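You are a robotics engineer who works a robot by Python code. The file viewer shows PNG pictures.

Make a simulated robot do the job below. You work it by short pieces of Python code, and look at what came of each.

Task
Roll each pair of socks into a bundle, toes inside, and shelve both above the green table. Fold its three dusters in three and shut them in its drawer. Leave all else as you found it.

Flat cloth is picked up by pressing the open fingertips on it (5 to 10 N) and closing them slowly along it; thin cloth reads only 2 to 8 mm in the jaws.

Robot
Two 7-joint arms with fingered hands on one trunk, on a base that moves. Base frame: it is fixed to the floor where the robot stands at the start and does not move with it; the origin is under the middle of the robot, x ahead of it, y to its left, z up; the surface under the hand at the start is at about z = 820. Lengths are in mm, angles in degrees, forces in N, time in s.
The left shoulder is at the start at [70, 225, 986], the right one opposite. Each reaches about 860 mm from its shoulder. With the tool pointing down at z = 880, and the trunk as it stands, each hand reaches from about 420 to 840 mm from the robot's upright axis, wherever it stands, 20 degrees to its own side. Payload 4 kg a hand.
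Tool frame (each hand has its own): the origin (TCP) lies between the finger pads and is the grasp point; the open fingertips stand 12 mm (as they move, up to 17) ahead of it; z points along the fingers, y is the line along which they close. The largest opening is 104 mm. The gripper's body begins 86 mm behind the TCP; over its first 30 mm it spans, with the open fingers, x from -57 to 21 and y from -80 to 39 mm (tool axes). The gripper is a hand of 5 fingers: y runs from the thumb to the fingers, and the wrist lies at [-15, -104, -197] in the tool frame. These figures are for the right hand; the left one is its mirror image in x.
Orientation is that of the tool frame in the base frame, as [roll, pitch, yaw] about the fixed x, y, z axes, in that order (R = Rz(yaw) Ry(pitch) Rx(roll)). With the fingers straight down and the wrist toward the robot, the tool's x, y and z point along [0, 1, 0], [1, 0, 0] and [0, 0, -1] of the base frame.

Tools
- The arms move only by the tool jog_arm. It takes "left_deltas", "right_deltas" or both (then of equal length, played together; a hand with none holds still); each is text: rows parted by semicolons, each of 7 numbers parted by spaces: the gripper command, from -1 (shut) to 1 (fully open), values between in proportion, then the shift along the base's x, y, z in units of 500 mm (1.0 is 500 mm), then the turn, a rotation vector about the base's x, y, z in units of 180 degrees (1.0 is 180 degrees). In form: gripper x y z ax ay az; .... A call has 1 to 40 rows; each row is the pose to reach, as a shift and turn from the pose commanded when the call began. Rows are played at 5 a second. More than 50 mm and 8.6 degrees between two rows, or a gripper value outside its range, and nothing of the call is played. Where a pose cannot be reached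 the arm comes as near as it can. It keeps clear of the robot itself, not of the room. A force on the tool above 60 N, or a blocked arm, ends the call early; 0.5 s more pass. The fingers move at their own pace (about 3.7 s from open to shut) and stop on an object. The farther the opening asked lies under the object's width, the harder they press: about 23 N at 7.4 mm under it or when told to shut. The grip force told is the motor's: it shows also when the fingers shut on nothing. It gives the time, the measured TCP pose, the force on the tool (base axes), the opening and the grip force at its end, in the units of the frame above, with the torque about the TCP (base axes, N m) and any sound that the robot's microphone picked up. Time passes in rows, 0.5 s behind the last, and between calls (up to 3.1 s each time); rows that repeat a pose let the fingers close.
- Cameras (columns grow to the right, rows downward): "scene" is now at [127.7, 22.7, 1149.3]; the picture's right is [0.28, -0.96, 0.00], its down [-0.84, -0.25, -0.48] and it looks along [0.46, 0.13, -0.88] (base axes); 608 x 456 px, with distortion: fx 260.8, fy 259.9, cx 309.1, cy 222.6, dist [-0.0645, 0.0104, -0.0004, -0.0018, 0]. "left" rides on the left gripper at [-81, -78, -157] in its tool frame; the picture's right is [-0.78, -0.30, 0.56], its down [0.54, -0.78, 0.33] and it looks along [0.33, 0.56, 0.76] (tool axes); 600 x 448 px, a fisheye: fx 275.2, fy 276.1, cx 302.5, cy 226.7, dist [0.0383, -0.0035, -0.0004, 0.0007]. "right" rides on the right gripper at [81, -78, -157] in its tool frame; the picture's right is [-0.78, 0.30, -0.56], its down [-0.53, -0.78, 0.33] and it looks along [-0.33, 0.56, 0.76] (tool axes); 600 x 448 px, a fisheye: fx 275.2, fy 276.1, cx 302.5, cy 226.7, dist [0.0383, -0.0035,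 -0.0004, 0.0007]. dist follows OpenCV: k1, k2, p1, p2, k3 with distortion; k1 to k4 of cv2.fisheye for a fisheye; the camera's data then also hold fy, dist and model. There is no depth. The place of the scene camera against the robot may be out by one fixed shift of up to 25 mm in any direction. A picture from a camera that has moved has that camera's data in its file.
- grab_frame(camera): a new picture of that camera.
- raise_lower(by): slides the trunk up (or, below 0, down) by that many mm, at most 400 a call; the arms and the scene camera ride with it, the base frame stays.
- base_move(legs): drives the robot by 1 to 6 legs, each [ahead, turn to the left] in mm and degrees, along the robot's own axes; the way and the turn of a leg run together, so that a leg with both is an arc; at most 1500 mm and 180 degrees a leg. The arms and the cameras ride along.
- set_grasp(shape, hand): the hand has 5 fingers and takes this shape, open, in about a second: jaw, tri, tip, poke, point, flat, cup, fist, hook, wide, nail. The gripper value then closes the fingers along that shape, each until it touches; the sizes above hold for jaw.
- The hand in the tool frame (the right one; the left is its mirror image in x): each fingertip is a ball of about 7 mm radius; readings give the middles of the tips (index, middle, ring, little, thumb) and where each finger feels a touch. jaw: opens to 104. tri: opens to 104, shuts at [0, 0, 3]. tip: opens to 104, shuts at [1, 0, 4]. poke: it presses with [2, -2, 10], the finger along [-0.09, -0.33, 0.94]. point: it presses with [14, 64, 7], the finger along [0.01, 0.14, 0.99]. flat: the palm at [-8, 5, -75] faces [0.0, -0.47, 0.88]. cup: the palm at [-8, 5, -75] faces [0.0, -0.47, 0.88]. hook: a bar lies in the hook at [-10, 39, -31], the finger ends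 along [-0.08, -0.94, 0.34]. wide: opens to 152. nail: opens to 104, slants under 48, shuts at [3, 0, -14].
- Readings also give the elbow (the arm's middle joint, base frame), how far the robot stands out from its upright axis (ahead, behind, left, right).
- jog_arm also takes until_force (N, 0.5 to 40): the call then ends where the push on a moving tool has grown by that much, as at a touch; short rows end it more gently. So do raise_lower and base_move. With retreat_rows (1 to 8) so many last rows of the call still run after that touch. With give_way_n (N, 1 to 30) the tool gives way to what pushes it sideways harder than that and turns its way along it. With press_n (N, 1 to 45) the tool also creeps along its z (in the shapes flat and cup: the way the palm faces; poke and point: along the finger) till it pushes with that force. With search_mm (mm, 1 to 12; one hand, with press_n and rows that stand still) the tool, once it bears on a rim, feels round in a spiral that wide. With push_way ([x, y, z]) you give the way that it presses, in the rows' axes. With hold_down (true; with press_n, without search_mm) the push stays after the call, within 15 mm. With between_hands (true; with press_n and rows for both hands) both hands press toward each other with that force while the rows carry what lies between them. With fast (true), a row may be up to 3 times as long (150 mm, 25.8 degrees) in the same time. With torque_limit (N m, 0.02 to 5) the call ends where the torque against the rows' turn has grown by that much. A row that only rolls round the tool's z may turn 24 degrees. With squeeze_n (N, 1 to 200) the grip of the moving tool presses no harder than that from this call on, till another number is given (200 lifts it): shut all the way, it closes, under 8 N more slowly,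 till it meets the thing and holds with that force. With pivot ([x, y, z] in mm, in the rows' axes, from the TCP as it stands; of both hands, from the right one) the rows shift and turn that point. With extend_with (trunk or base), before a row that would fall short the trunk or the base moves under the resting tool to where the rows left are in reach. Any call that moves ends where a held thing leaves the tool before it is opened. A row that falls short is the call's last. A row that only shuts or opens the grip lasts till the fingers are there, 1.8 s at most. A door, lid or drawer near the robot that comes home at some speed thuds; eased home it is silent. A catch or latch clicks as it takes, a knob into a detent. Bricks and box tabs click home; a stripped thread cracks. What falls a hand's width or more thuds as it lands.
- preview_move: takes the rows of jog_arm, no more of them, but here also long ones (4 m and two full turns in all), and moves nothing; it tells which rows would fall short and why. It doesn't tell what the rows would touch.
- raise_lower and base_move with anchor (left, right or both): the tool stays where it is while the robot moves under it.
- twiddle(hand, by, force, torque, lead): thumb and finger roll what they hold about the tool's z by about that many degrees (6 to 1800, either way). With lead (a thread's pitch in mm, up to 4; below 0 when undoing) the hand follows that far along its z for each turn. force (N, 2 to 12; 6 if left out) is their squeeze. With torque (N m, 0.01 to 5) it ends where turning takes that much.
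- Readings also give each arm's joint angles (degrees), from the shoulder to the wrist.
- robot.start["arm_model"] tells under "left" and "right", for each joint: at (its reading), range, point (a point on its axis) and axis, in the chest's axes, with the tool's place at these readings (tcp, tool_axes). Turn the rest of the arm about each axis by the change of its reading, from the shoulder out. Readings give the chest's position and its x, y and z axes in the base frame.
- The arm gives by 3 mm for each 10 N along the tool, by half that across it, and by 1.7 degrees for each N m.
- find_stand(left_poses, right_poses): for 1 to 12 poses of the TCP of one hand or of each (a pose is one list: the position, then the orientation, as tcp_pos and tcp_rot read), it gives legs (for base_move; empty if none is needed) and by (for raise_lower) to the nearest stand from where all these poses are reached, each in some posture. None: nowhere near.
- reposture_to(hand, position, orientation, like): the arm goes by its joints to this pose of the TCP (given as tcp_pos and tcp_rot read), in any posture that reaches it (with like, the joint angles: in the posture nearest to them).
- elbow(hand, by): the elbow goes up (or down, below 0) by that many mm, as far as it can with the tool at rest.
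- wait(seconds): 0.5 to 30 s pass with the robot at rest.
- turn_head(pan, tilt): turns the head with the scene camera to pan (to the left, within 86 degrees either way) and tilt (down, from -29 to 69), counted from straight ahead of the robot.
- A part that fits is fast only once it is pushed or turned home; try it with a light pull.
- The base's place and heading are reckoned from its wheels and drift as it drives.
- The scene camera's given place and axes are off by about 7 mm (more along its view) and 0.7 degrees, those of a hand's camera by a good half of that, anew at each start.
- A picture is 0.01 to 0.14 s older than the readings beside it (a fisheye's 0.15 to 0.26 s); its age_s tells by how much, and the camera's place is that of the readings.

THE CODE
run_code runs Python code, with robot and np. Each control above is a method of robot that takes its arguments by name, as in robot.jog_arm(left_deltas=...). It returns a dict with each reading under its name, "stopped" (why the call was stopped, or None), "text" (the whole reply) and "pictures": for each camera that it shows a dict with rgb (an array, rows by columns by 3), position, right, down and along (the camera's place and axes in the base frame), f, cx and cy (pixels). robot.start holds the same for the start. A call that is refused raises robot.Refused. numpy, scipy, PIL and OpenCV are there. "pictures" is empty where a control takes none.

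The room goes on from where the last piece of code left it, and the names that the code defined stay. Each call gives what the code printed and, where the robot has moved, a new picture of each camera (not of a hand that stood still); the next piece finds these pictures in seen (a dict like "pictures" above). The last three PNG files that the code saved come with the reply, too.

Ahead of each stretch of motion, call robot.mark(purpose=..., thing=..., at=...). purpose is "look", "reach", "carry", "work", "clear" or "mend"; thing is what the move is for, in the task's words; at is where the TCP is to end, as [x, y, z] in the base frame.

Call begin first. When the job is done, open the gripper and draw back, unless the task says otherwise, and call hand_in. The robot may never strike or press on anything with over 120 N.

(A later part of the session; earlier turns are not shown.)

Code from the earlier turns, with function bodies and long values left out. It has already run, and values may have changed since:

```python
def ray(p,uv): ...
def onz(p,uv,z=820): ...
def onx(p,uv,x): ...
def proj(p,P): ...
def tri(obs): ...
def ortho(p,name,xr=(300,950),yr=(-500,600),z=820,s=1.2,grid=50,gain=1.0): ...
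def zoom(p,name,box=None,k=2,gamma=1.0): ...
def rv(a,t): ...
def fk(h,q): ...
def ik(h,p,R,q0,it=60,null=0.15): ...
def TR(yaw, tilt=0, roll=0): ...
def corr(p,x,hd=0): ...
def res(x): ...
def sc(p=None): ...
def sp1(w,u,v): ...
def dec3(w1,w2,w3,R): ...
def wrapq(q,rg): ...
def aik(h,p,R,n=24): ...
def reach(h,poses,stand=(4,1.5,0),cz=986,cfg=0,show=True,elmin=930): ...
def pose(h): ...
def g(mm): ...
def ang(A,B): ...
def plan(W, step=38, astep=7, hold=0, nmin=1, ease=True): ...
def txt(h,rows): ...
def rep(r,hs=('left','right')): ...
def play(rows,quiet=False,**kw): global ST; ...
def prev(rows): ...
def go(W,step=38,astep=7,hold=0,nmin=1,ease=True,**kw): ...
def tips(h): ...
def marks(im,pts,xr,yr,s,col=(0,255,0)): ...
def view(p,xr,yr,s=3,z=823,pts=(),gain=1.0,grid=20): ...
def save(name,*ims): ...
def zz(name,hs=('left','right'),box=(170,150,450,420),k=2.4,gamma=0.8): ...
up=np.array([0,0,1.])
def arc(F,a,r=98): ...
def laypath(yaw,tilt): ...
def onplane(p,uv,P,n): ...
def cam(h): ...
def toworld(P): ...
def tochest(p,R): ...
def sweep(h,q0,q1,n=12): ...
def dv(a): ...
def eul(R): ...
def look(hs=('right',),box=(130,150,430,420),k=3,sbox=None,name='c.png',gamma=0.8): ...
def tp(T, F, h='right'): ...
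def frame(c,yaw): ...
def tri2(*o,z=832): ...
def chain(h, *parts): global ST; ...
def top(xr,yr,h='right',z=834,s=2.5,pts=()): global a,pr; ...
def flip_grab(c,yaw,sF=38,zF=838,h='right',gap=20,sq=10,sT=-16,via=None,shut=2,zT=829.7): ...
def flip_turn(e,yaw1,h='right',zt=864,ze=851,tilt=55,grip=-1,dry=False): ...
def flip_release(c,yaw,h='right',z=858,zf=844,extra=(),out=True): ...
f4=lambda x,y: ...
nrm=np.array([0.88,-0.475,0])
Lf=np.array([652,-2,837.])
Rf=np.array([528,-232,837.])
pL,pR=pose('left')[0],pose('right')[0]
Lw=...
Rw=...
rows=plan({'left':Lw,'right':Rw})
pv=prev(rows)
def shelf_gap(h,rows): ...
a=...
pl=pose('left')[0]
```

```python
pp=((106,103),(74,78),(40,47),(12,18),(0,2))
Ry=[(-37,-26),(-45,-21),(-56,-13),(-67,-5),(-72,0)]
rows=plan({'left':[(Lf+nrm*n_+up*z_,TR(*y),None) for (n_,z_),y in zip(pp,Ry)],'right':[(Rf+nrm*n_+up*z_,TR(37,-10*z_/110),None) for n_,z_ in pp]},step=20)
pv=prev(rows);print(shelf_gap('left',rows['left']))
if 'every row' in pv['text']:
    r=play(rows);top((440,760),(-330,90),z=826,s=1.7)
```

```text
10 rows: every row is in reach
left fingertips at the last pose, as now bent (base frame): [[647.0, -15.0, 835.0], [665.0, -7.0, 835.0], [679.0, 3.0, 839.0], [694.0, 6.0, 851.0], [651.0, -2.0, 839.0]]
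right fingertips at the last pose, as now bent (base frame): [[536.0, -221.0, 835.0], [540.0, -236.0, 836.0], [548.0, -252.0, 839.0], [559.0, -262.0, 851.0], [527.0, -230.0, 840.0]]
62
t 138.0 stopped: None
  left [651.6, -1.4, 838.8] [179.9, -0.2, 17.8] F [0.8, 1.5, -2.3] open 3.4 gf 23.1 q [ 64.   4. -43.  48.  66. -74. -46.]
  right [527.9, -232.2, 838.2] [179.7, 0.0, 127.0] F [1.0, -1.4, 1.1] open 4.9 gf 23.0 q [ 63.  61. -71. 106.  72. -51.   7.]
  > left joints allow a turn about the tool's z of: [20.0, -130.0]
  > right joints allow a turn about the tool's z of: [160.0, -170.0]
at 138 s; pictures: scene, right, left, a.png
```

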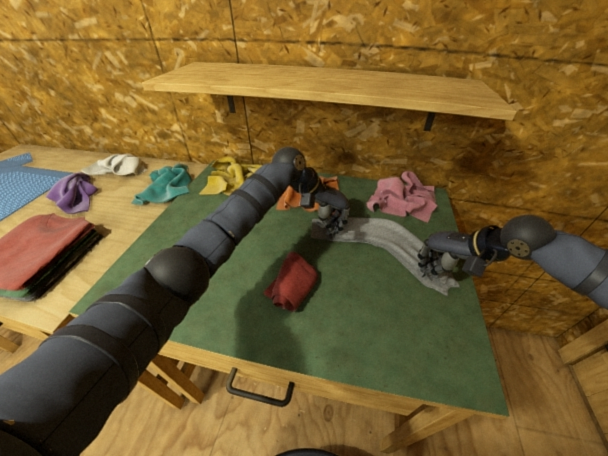

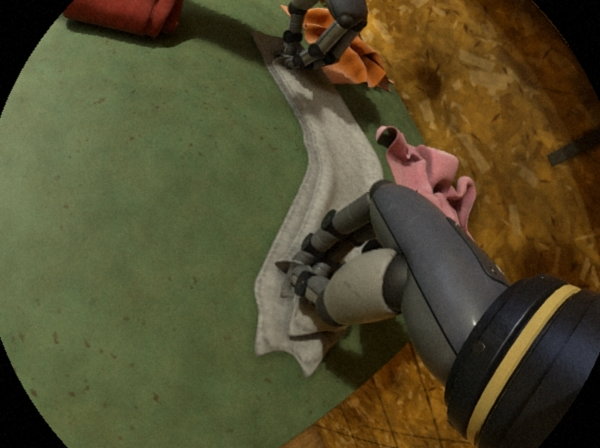

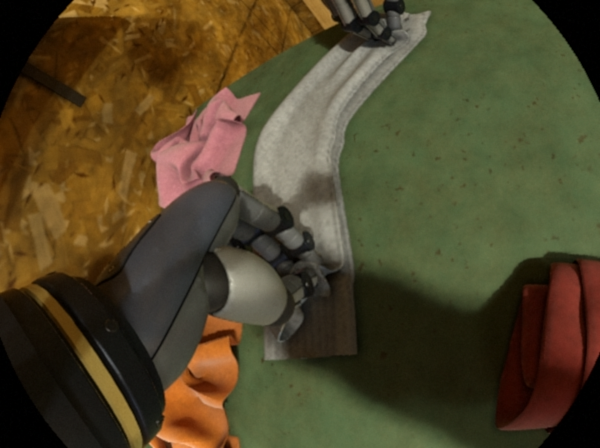

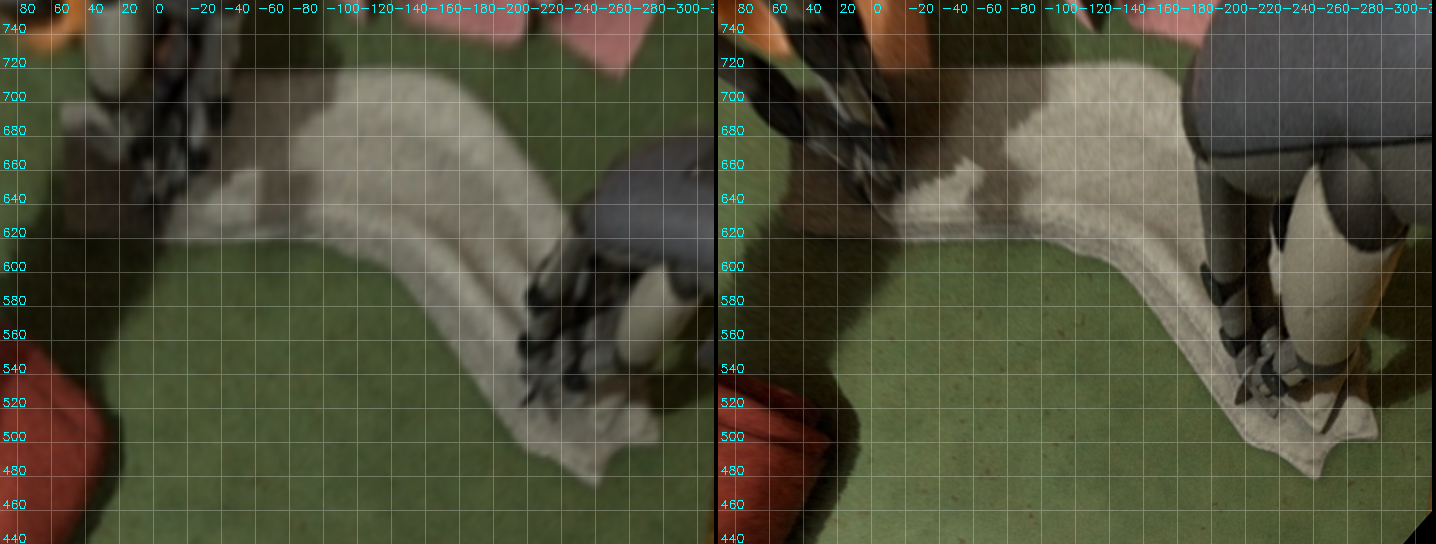

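```python
robot.mark(purpose='clear',thing='the near grey sock',at=[510,-245,880])
L1=Lf-nrm*6-up*1.5;R1=Rf-nrm*6-up*1.5-dv(37)*3
ll=chain('left',([(L1,None,None)],dict(step=5,ease=False,nmin=2)),([(L1-19*dv(-72),None,g(40))],dict(nmin=8,ease=False)),([(L1-19*dv(-72)+up*30,None,None),(np.array([600,130,925]),TR(-55),None),(np.array([560,270,930]),TR(-45),None)],dict(nmin=11)))
rr=chain('right',([(R1,None,None)],dict(step=5,ease=False,nmin=2)),([(R1-19*dv(37),None,g(40))],dict(nmin=8,ease=False)),([(R1-19*dv(37)+up*30,None,None),(np.array([516,-262,872]),TR(37,-2),None)],dict(step=15)))
def pad(*rs):
    n=max(map(len,rs));return [r+[r[-1]]*(n-len(r)) for r in rs]
ll,rr=pad(ll,rr);rows={'left':ll,'right':rr};pv=prev(rows)
if 'every row' in pv['text']:
    r=play(rows);top((440,760),(-330,90),z=826,s=1.7);look()
```

```text
21 rows: every row is in reach
left fingertips at the last pose, as now bent (base frame): [[562.0, 256.0, 926.0], [574.0, 271.0, 926.0], [582.0, 286.0, 930.0], [594.0, 295.0, 942.0], [560.0, 269.0, 930.0]]
right fingertips at the last pose, as now bent (base frame): [[524.0, -250.0, 869.0], [528.0, -266.0, 870.0], [536.0, -281.0, 873.0], [547.0, -292.0, 885.0], [515.0, -260.0, 874.0]]
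t 142.7 stopped: None
  left [560.4, 270.1, 929.7] [-179.8, 0.2, 44.9] F [1.4, 1.4, 0.1] open 41.0 gf 0.1 q [ 49.  45. -26.  94.  72. -85. -18.]
  right [516.3, -261.7, 872.7] [178.1, 0.3, 127.1] F [-0.6, 1.2, -0.4] open 40.7 gf 0.1 q [ 63.  67. -68. 109.  77. -52.   3.]
  > left joints allow a turn about the tool's z of: [140.0, -190.0]
  > right joints allow a turn about the tool's z of: [160.0, -170.0]
at 143 s; pictures: scene, right, left, a.png, c.png
```

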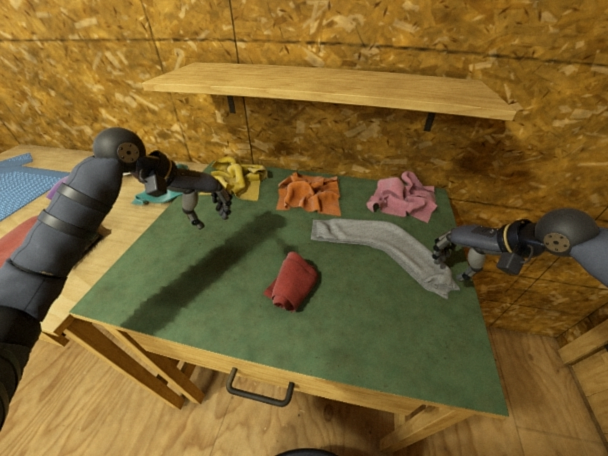

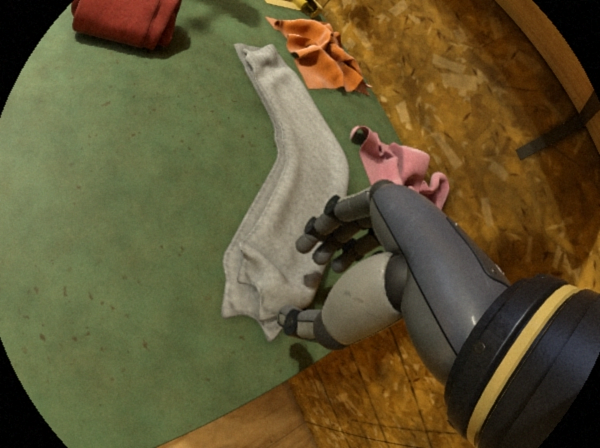

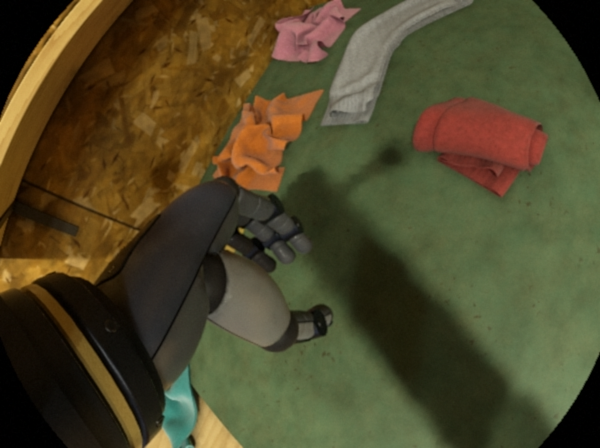

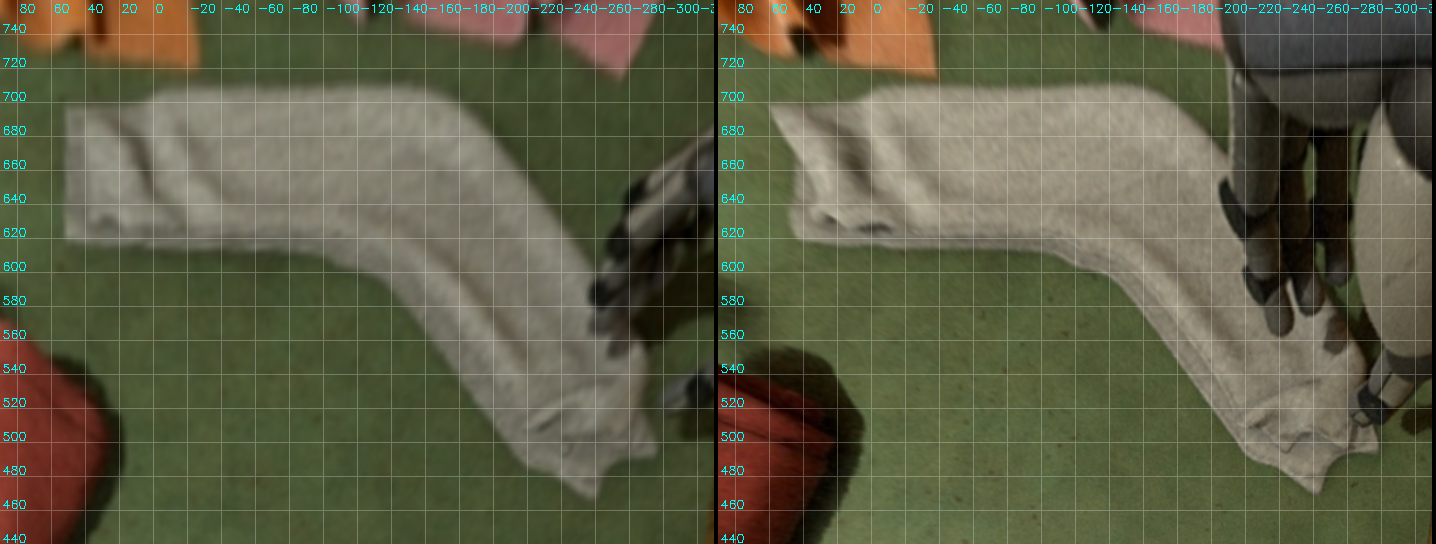

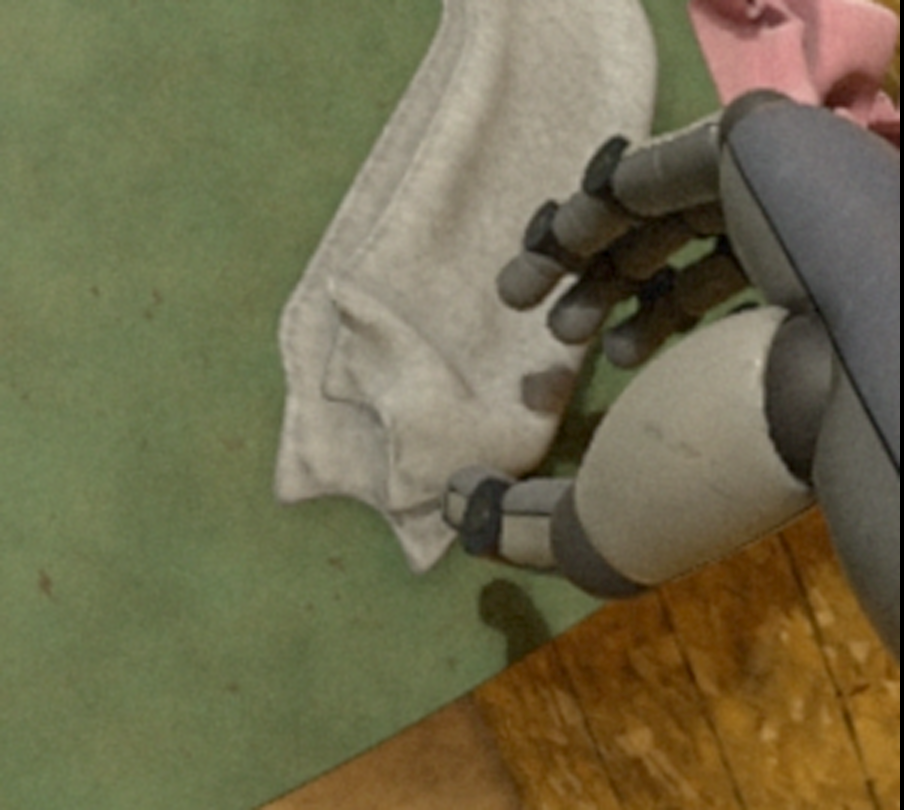

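```python
THING='the toes of the grey socks'
S=frame((490,-272),38)
robot.mark(purpose='reach',thing=THING,at=list(S(35,835,4)))
r=go({'right':[tp(S(7,845,4),S(62,847,4)),tp(S(7,832.5,4),S(62,835,4))]},step=14,quiet=True)
r=go({'right':[(None,None,None)]},nmin=3,press_n=6)
print(tips('right')[[0,1,4]])
p=pose('right')[0];d=dv(38)
robot.mark(purpose='work',thing=THING,at=list(p+18*d))
r=go({'right':[(p+18*d,None,-1)]},nmin=8,ease=False,hold=2,press_n=6)
p=pose('right')[0]
r=go({'right':[(p+4*d+up*20,TR(38,8),None),(p+20*d+up*38,TR(38,28),None)]},step=15)
p0=p*[1,1,0];look(sbox=pose('right')[0])
```

```text
t 145.3 stopped: None
  right [514.3, -247.1, 834.3] [177.2, -0.3, 128.0] F [0.9, -0.4, 3.1] open 41.0 gf 0.1 q [ 61.  66. -72. 108.  74. -46.   4.]
  > left_mean force: [1.39, 1.45, 0.2]
  > right_mean force: [0.85, -0.14, 2.07]
  > right joints allow a turn about the tool's z of: [160.0, -170.0]
[[ 532.2 -225.5  831.6]
 [ 543.8 -238.   831.4]
 [ 492.2 -263.7  829.8]]
t 147.9 stopped: None
  right [529.3, -235.9, 833.9] [176.9, -0.2, 128.0] F [-1.7, -1.3, 5.7] open 6.8 gf 22.8 q [ 61.  63. -72. 105.  73. -46.   4.]
  > left_mean force: [1.27, 1.5, 0.22]
  > right_mean force: [-1.86, -2.27, 5.69]
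  > right joints allow a turn about the tool's z of: [160.0, -170.0]
t 149.6 stopped: None
  right [544.3, -224.1, 868.7] [-151.5, 0.0, 127.9] F [-0.6, -0.4, 0.1] open 5.7 gf 23.2 q [ 78.  41. -77.  83.  80. -86.   3.]
  > right joints allow a turn about the tool's z of: [140.0, -80.0]
at 150 s; pictures: scene, right, c.png
```

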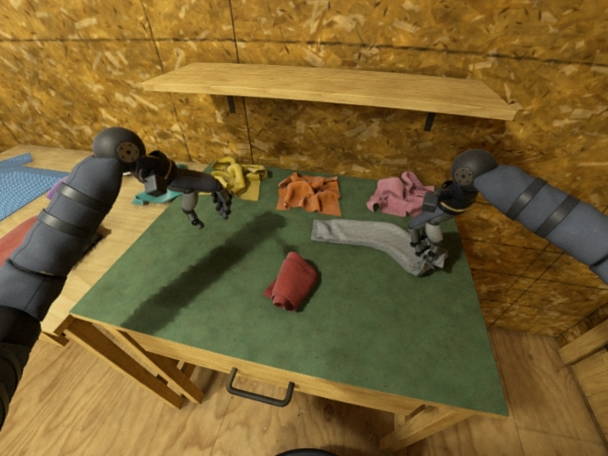

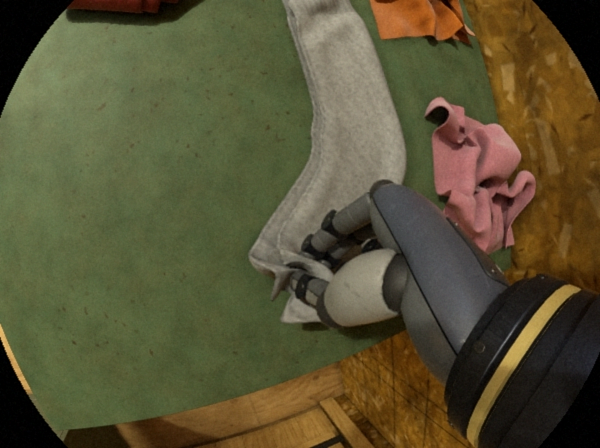

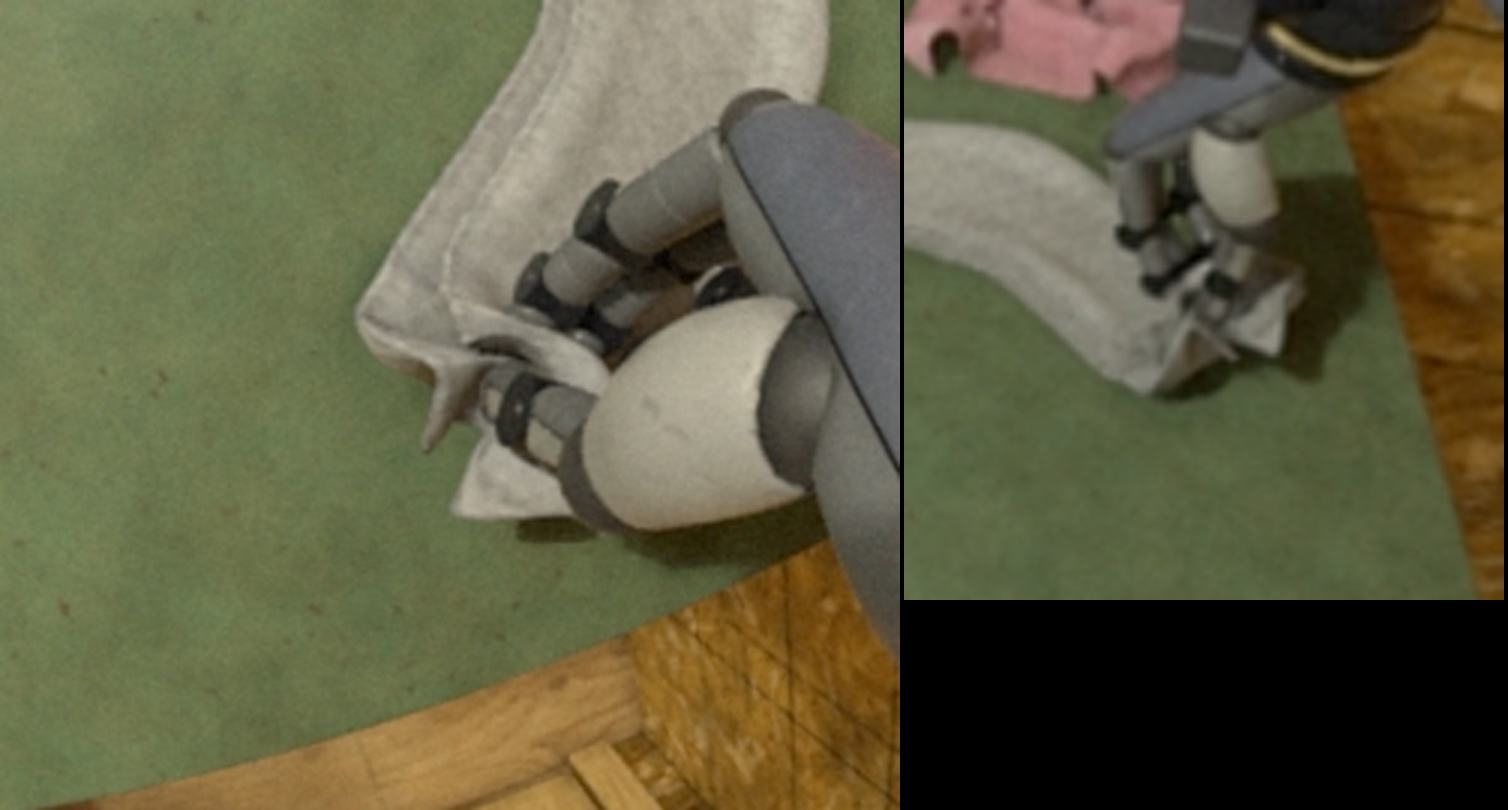

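```python
robot.mark(purpose='work',thing=THING,at=list(p0+72*d+up*848))
ST=robot.base_move(legs=[[85,12]],anchor='right');rep(ST);print(ST['robot x, y, heading'])
rows=plan({'right':[(p0+48*d+up*870,TR(38,42),None),(p0+68*d+up*860,TR(38,52),None),(p0+72*d+up*848,TR(38,55),None)]},step=15,astep=6)
pv=prev(rows);print(shelf_gap('right',rows['right']))
if 'every row' in pv['text'] and not ST['stopped']:
    r=play(rows);look(sbox=pose('right')[0]);top((480,760),(-300,-20))
```

```text
t 152.1 stopped: None
  left [575.4, 394.1, 930.0] [-180.0, 0.1, 57.3] F [-2.6, 1.1, -1.8] open 41.0 gf 0.1 q [ 49.  45. -26.  94.  72. -85. -17.]
  right [544.3, -223.2, 868.4] [-151.5, -0.3, 128.1] F [-0.4, 1.1, -0.6] open 5.7 gf 23.6 q [ 72.  73. -75. 115.  82. -82.  16.]
[61.9, 9.4, 12.3]
7 rows: every row is in reach
right fingertips at the last pose, as now bent (base frame): [[586.0, -186.0, 835.0], [594.0, -199.0, 838.0], [604.0, -213.0, 844.0], [623.0, -217.0, 850.0], [584.0, -191.0, 850.0]]
40
t 154.0 stopped: None
  right [585.3, -192.3, 848.3] [-124.9, 0.1, 128.1] F [-0.3, -1.2, 2.7] open 4.6 gf 23.0 q [  75.   46.  -81.   84.   84. -105.   12.]
  > right joints allow a turn about the tool's z of: [110.0, -70.0]
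at 154 s; pictures: scene, right, left, c.png, a.png
```

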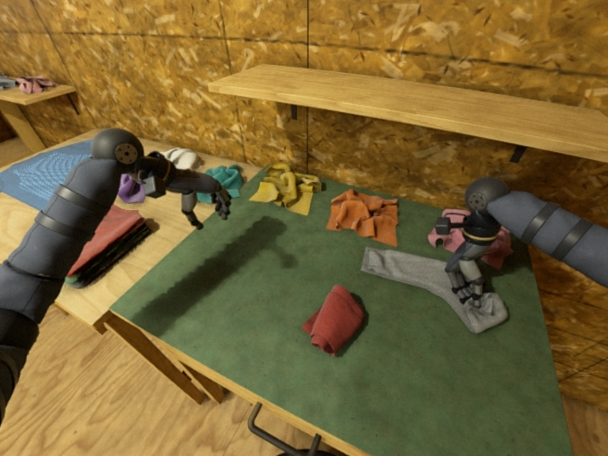

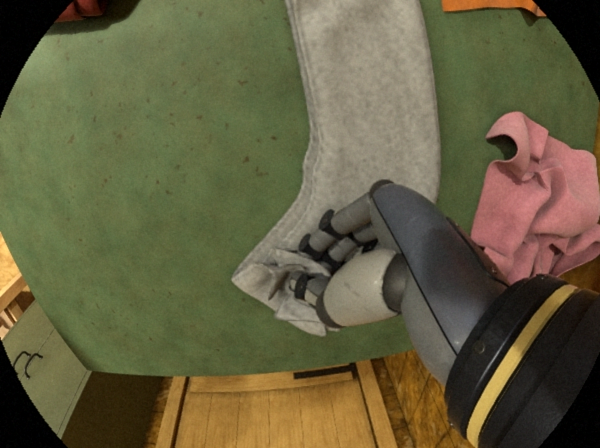

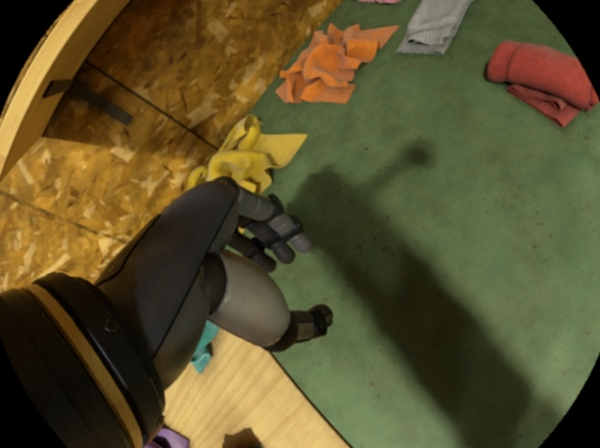

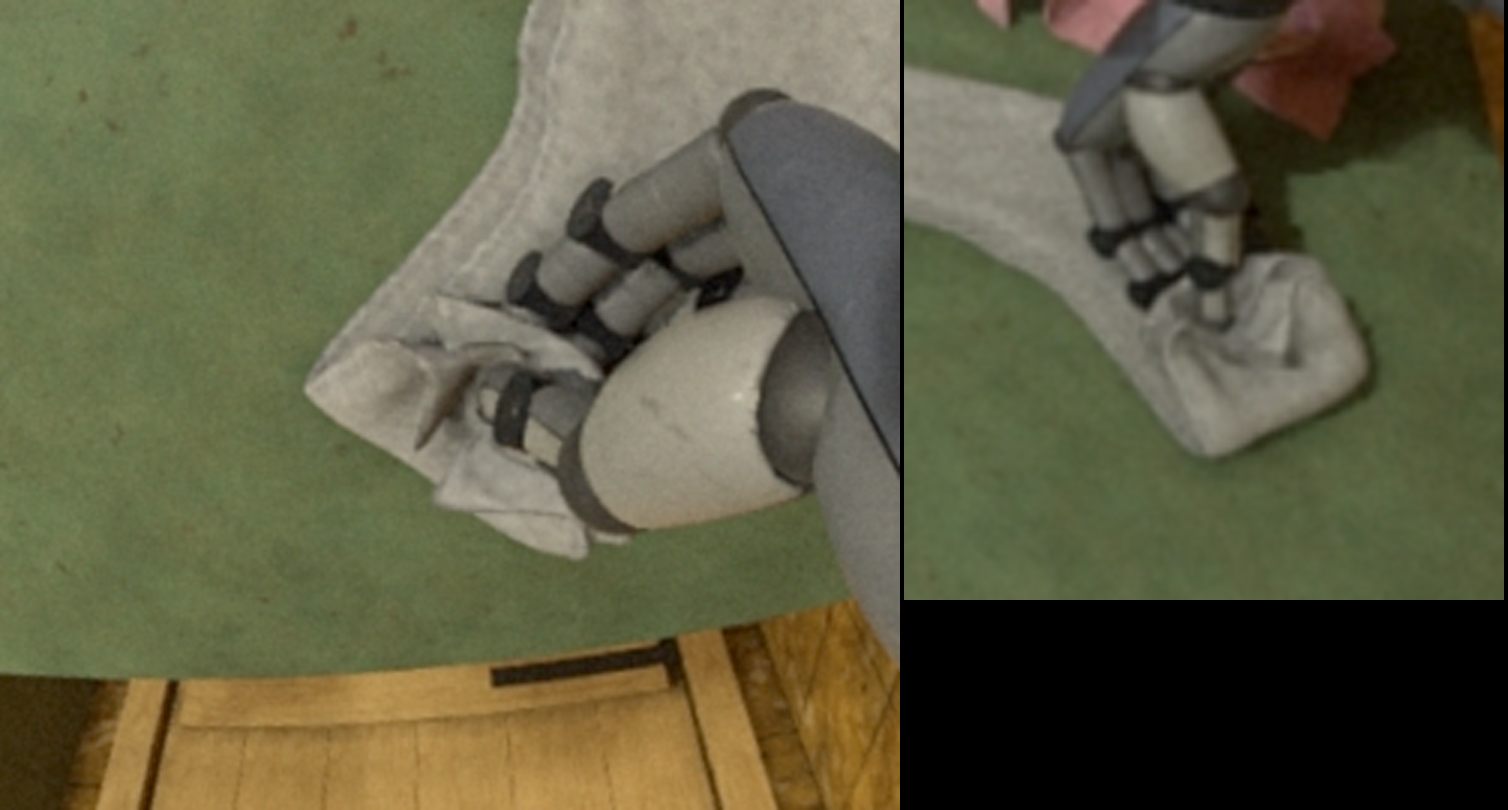

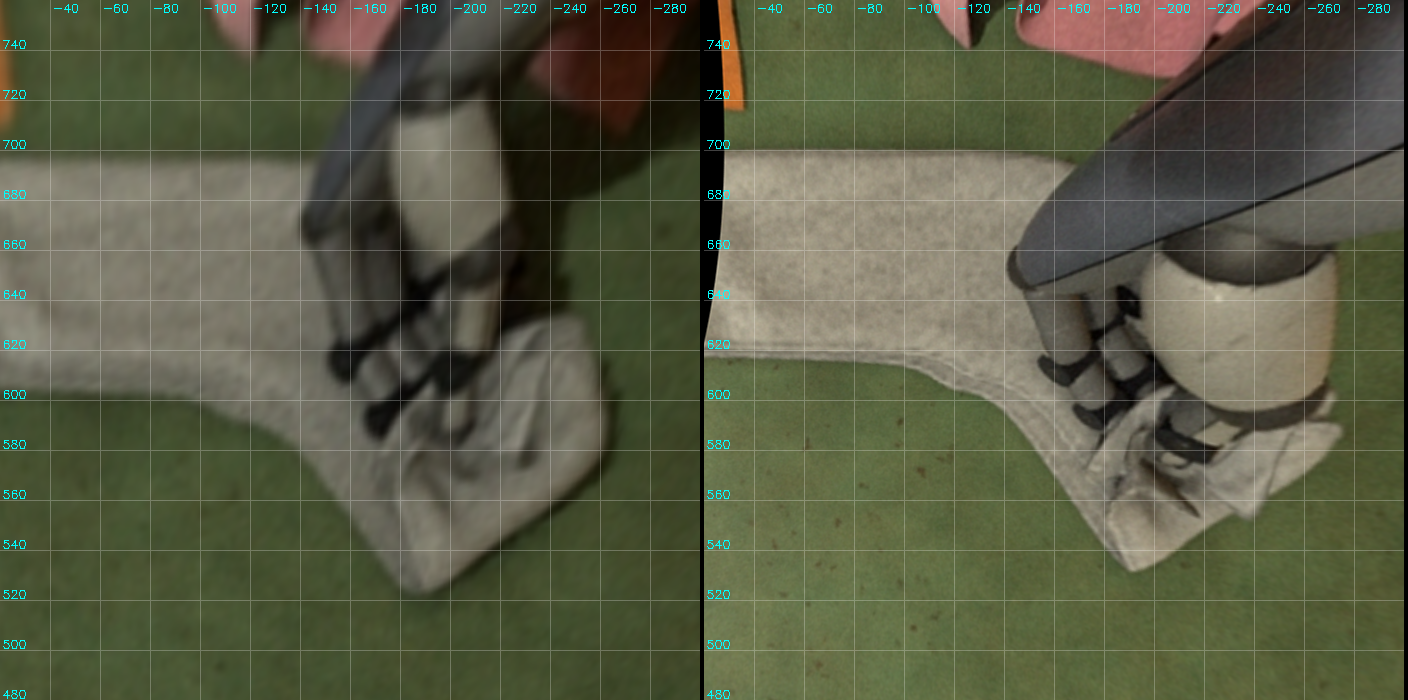

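```python
p,R=pose('right');p1=p-10*R[:,1]
robot.mark(purpose='clear',thing=THING,at=list(p1-10*d+up*40))
rows=chain('right',([(p1,None,g(24))],dict(nmin=5,ease=False)),([(p1+20*d+up*8,TR(38,50),g(30)),(p1+22*d+up*38,TR(38,28),g(38)),(p1-16*d+up*36,TR(38,0),g(46))],dict(step=20)))
r=play({'right':rows});look(sbox=p);top((480,760),(-300,-20))
```

```text
t 157.5 stopped: None
  right [568.6, -205.3, 892.3] [180.0, -0.1, 128.0] F [0.1, 0.8, -0.6] open 45.6 gf 0.0 q [ 64.  87. -70. 126.  75. -50.  17.]
  > right joints allow a turn about the tool's z of: [140.0, -190.0]
at 157 s; pictures: scene, right, c.png, a.png
```

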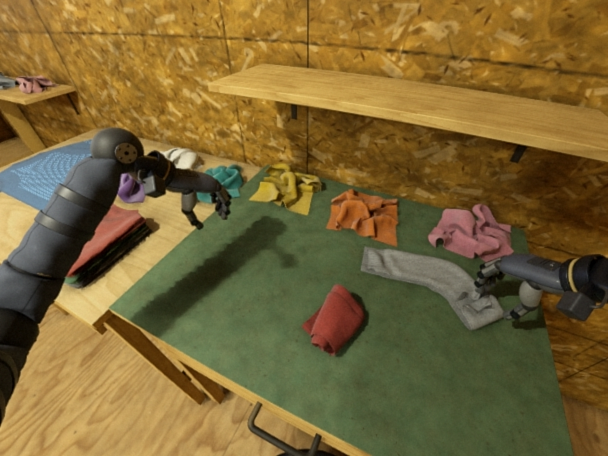

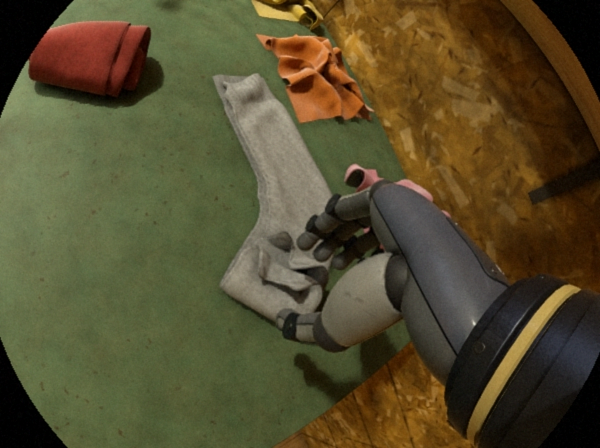

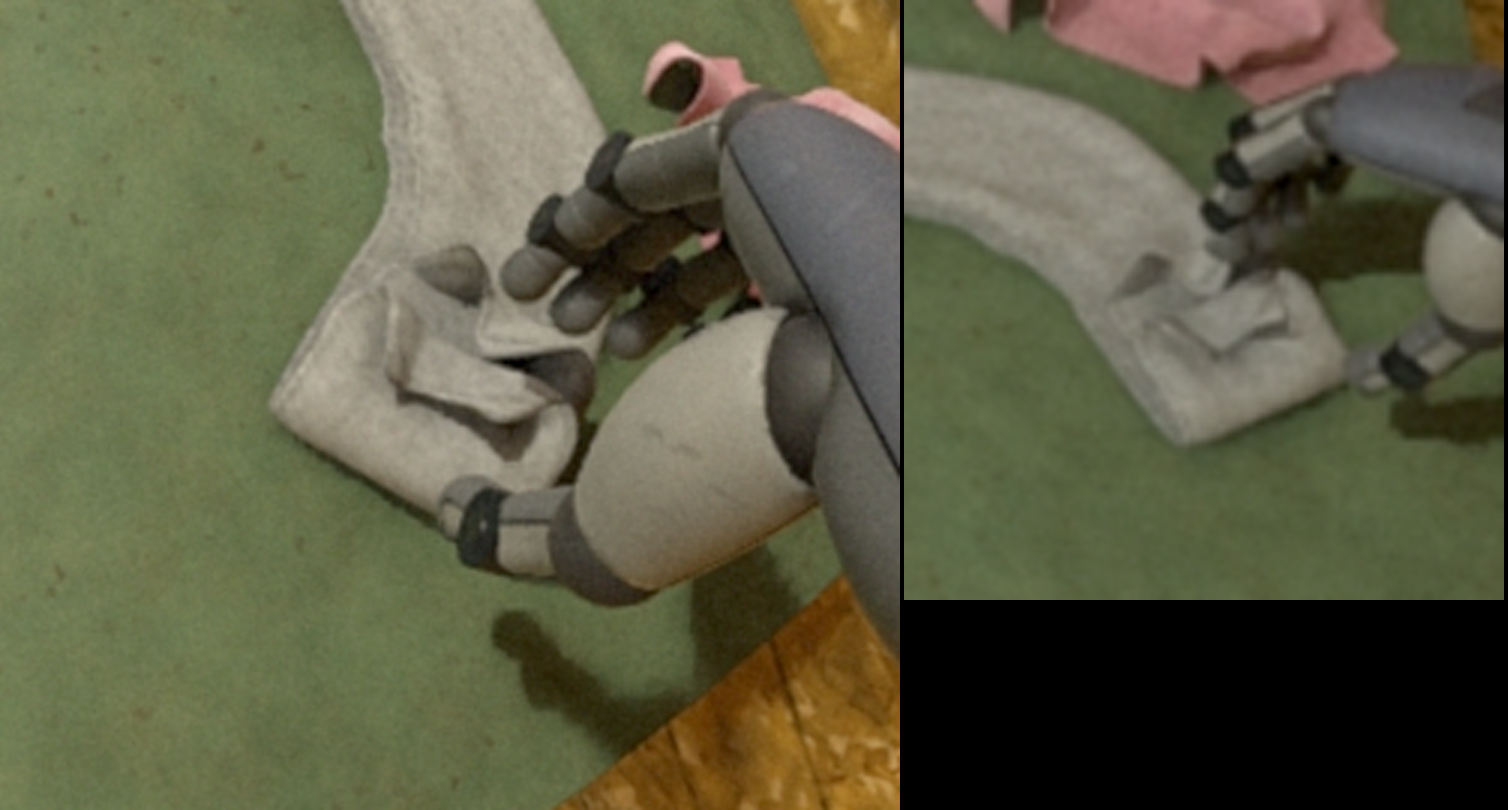

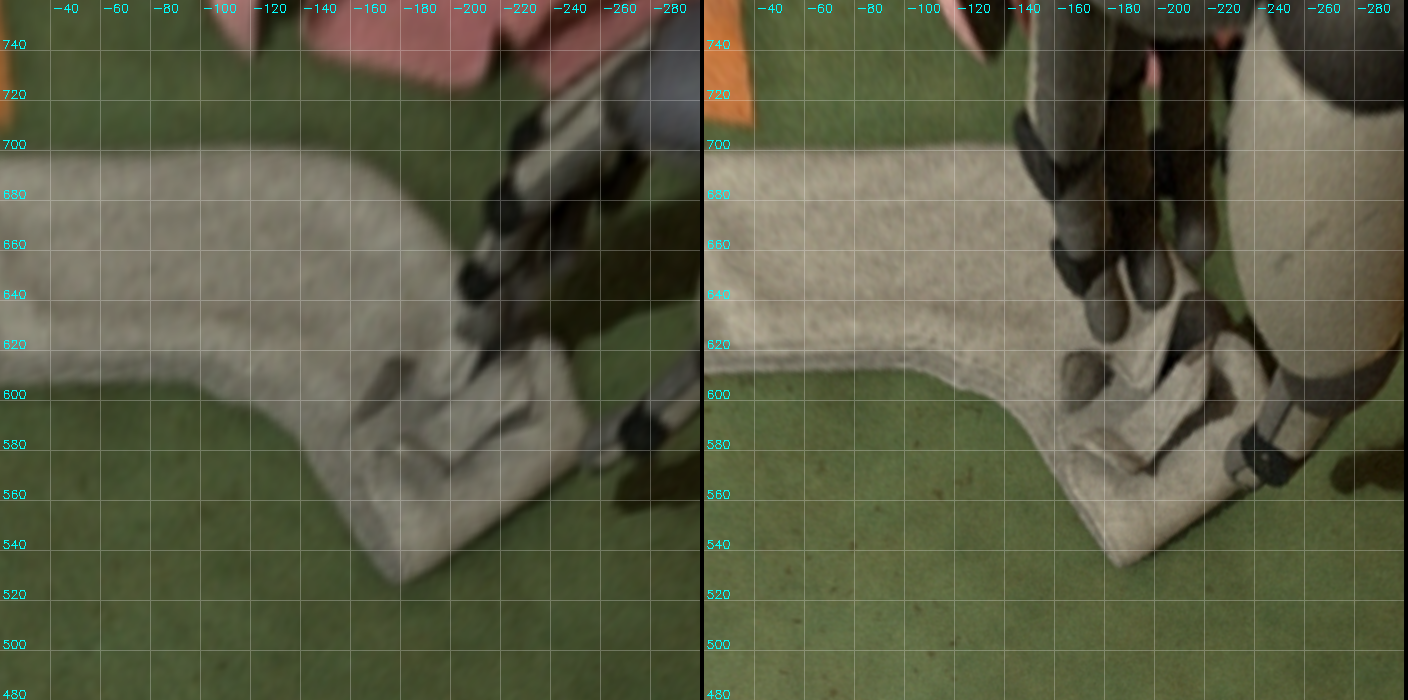

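```python
THING='the roll of grey socks'
r=flip_grab((557,-219),36,sF=43,zF=836,gap=20,shut=0,sq=14,sT=-15)
if not r['stopped']:
    look(sbox=pose('right')[0],name='b.png')
    p=pose('right')[0]
    r=flip_turn(p+54*dv(42),58,zt=862,ze=849)
    print(tips('right'));look(sbox=pose('right')[0]);top((500,760),(-270,-10))
```

```text
t 161.3 stopped: None
  right [582.6, -199.8, 837.5] [163.5, 0.3, 126.2] F [-0.1, -2.2, 4.7] open 0.4 gf 0.2 q [ 52.  90. -79. 125.  37. -20.  44.]
  > right_touch: [-, -, -, -, [3.8, -16.9, 12.4]]
  > right joints allow a turn about the tool's z of: [140.0, 0.0]
13 rows: every row is in reach
right fingertips at the last pose, as now bent (base frame): [[621.0, -163.0, 838.0], [633.0, -171.0, 839.0], [647.0, -179.0, 847.0], [665.0, -178.0, 852.0], [619.0, -173.0, 852.0]]
t 166.8 stopped: None
  right [623.5, -163.9, 847.5] [-125.0, -0.2, 147.7] F [-0.5, -2.0, 0.8] open 0.0 gf 14.0 q [  78.   37.  -85.   77.   80. -104.   -6.]
  > right joints allow a turn about the tool's z of: [120.0, -60.0]
[[ 621.5 -163.5  839.8]
 [ 632.4 -172.1  840.9]
 [ 646.9 -179.2  847.3]
 [ 665.7 -177.6  852.5]
 [ 618.9 -172.7  854.2]]
at 167 s; pictures: scene, right, b.png, c.png, a.png
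```

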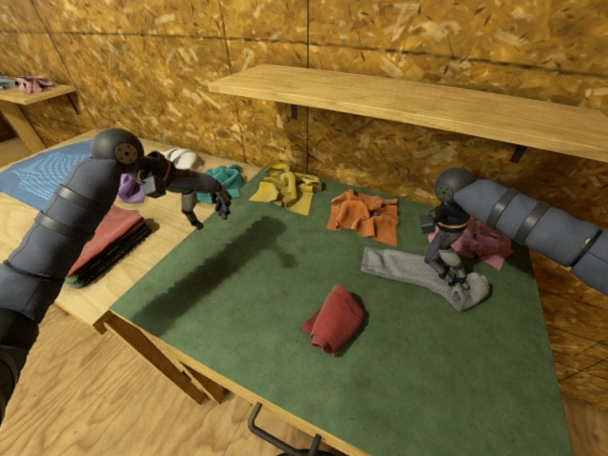

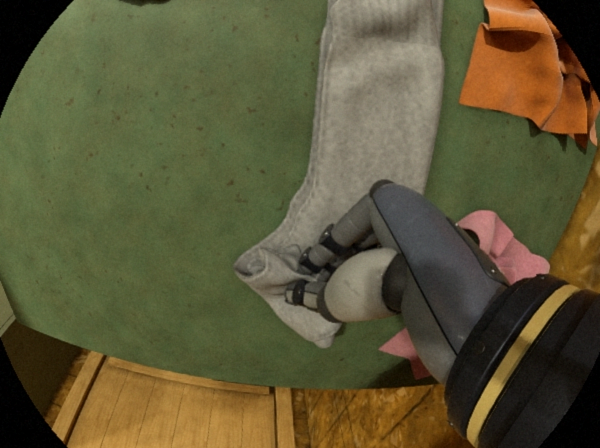

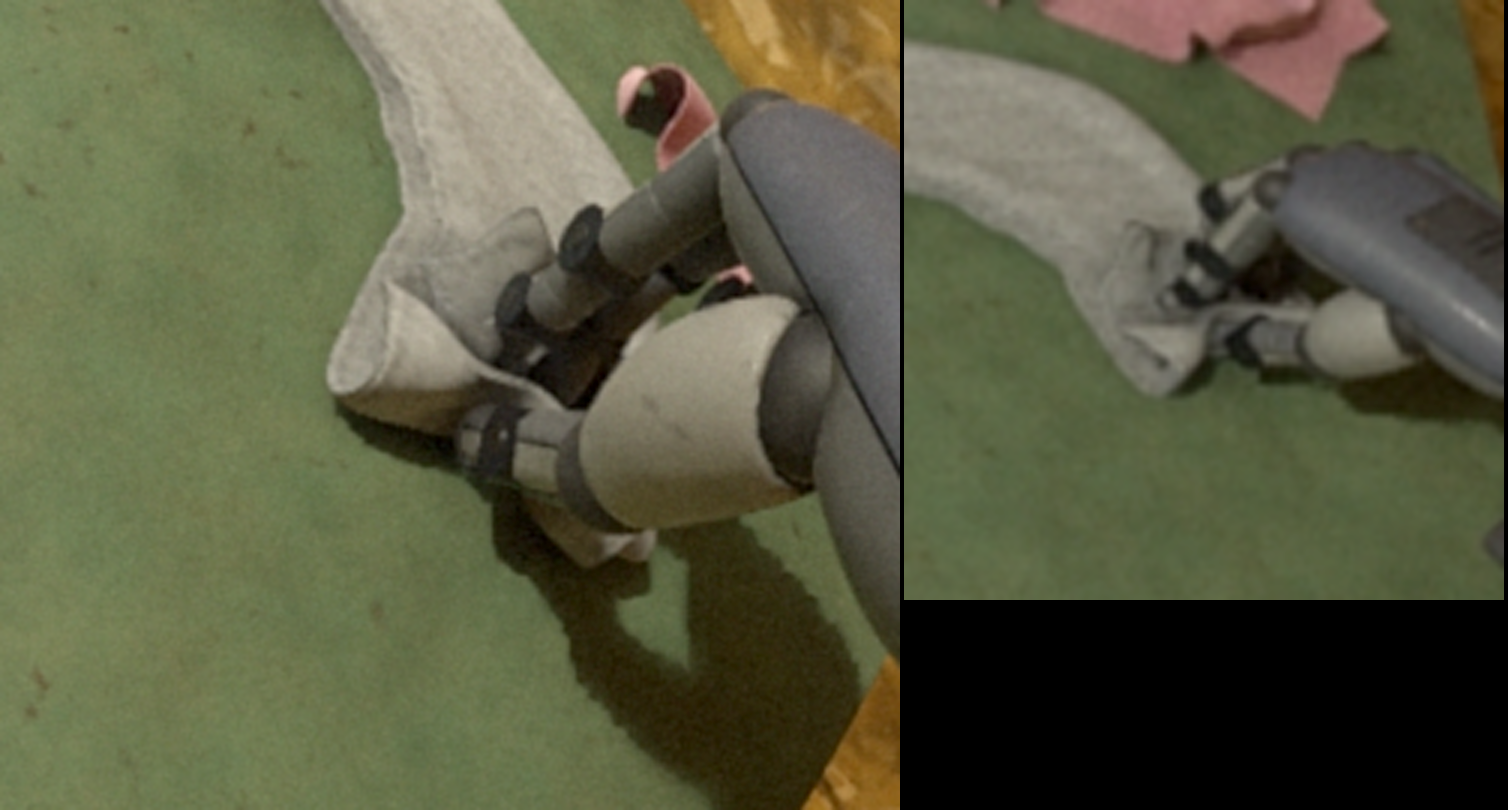

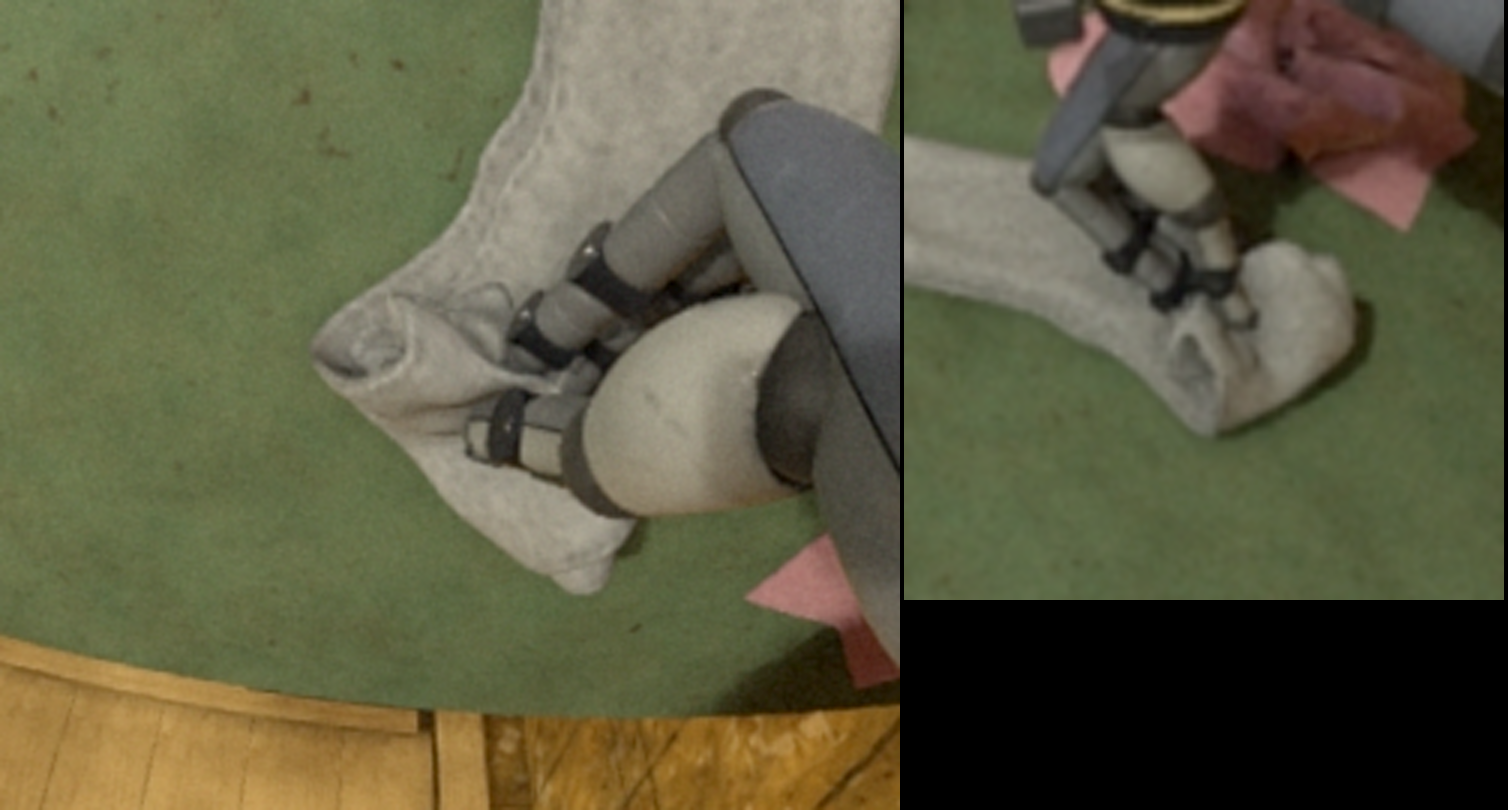

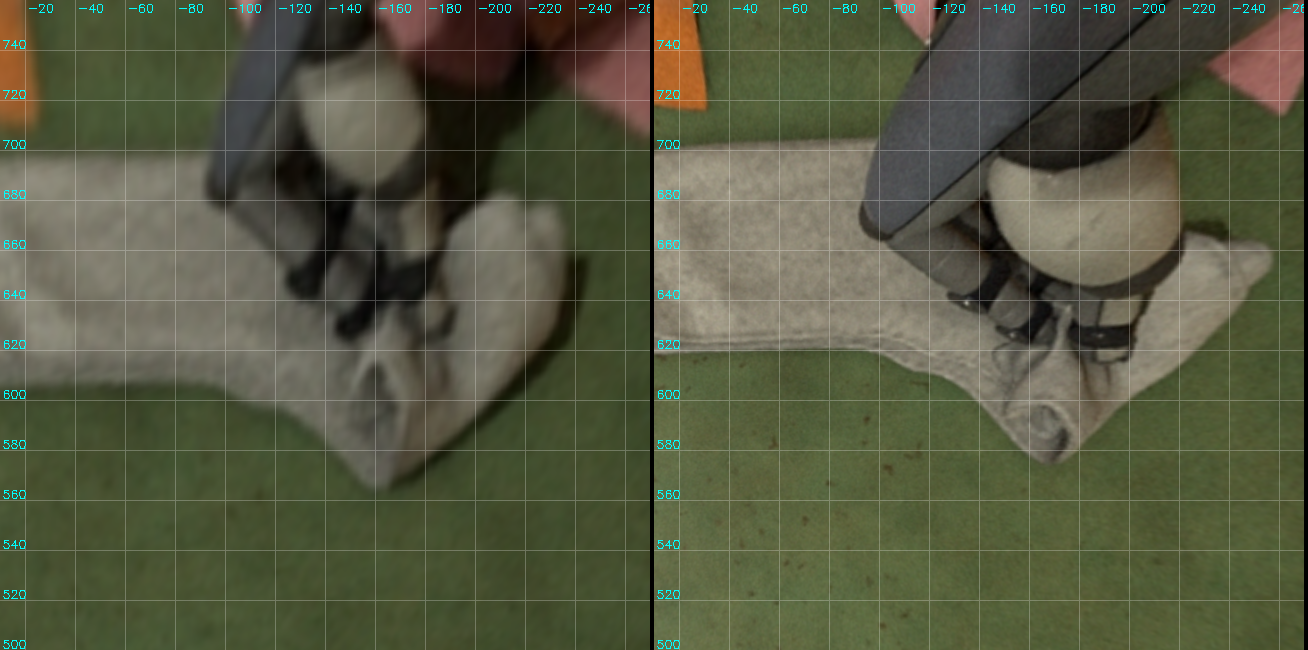

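```python
e=np.array([623.5,-164,0])+16*dv(52)
rows=flip_release(e-9*dv(62),62,z=857,zf=844,extra=[(e+up*851,TR(62,55),None)])
pv=prev({'right':rows});print(shelf_gap('right',rows))
if 'every row' in pv['text']:
    robot.mark(purpose='work',thing=THING,at=list(rows[-1][0]))
    r=play({'right':rows});look(sbox=(630,-150,830));top((500,760),(-250,10))
```

```text
17 rows: every row is in reach
right fingertips at the last pose, as now bent (base frame): [[638.0, -138.0, 892.0], [650.0, -146.0, 892.0], [662.0, -157.0, 897.0], [675.0, -164.0, 909.0], [633.0, -154.0, 891.0]]
34
t 170.7 stopped: None
  right [636.7, -145.0, 897.1] [174.6, 0.0, 151.8] F [1.0, 0.2, 0.0] open 49.4 gf 0.1 q [ 62.  70. -63. 106.  95. -52. -21.]
  > right joints allow a turn about the tool's z of: [170.0, -160.0]
at 171 s; pictures: scene, right, c.png, a.png
```

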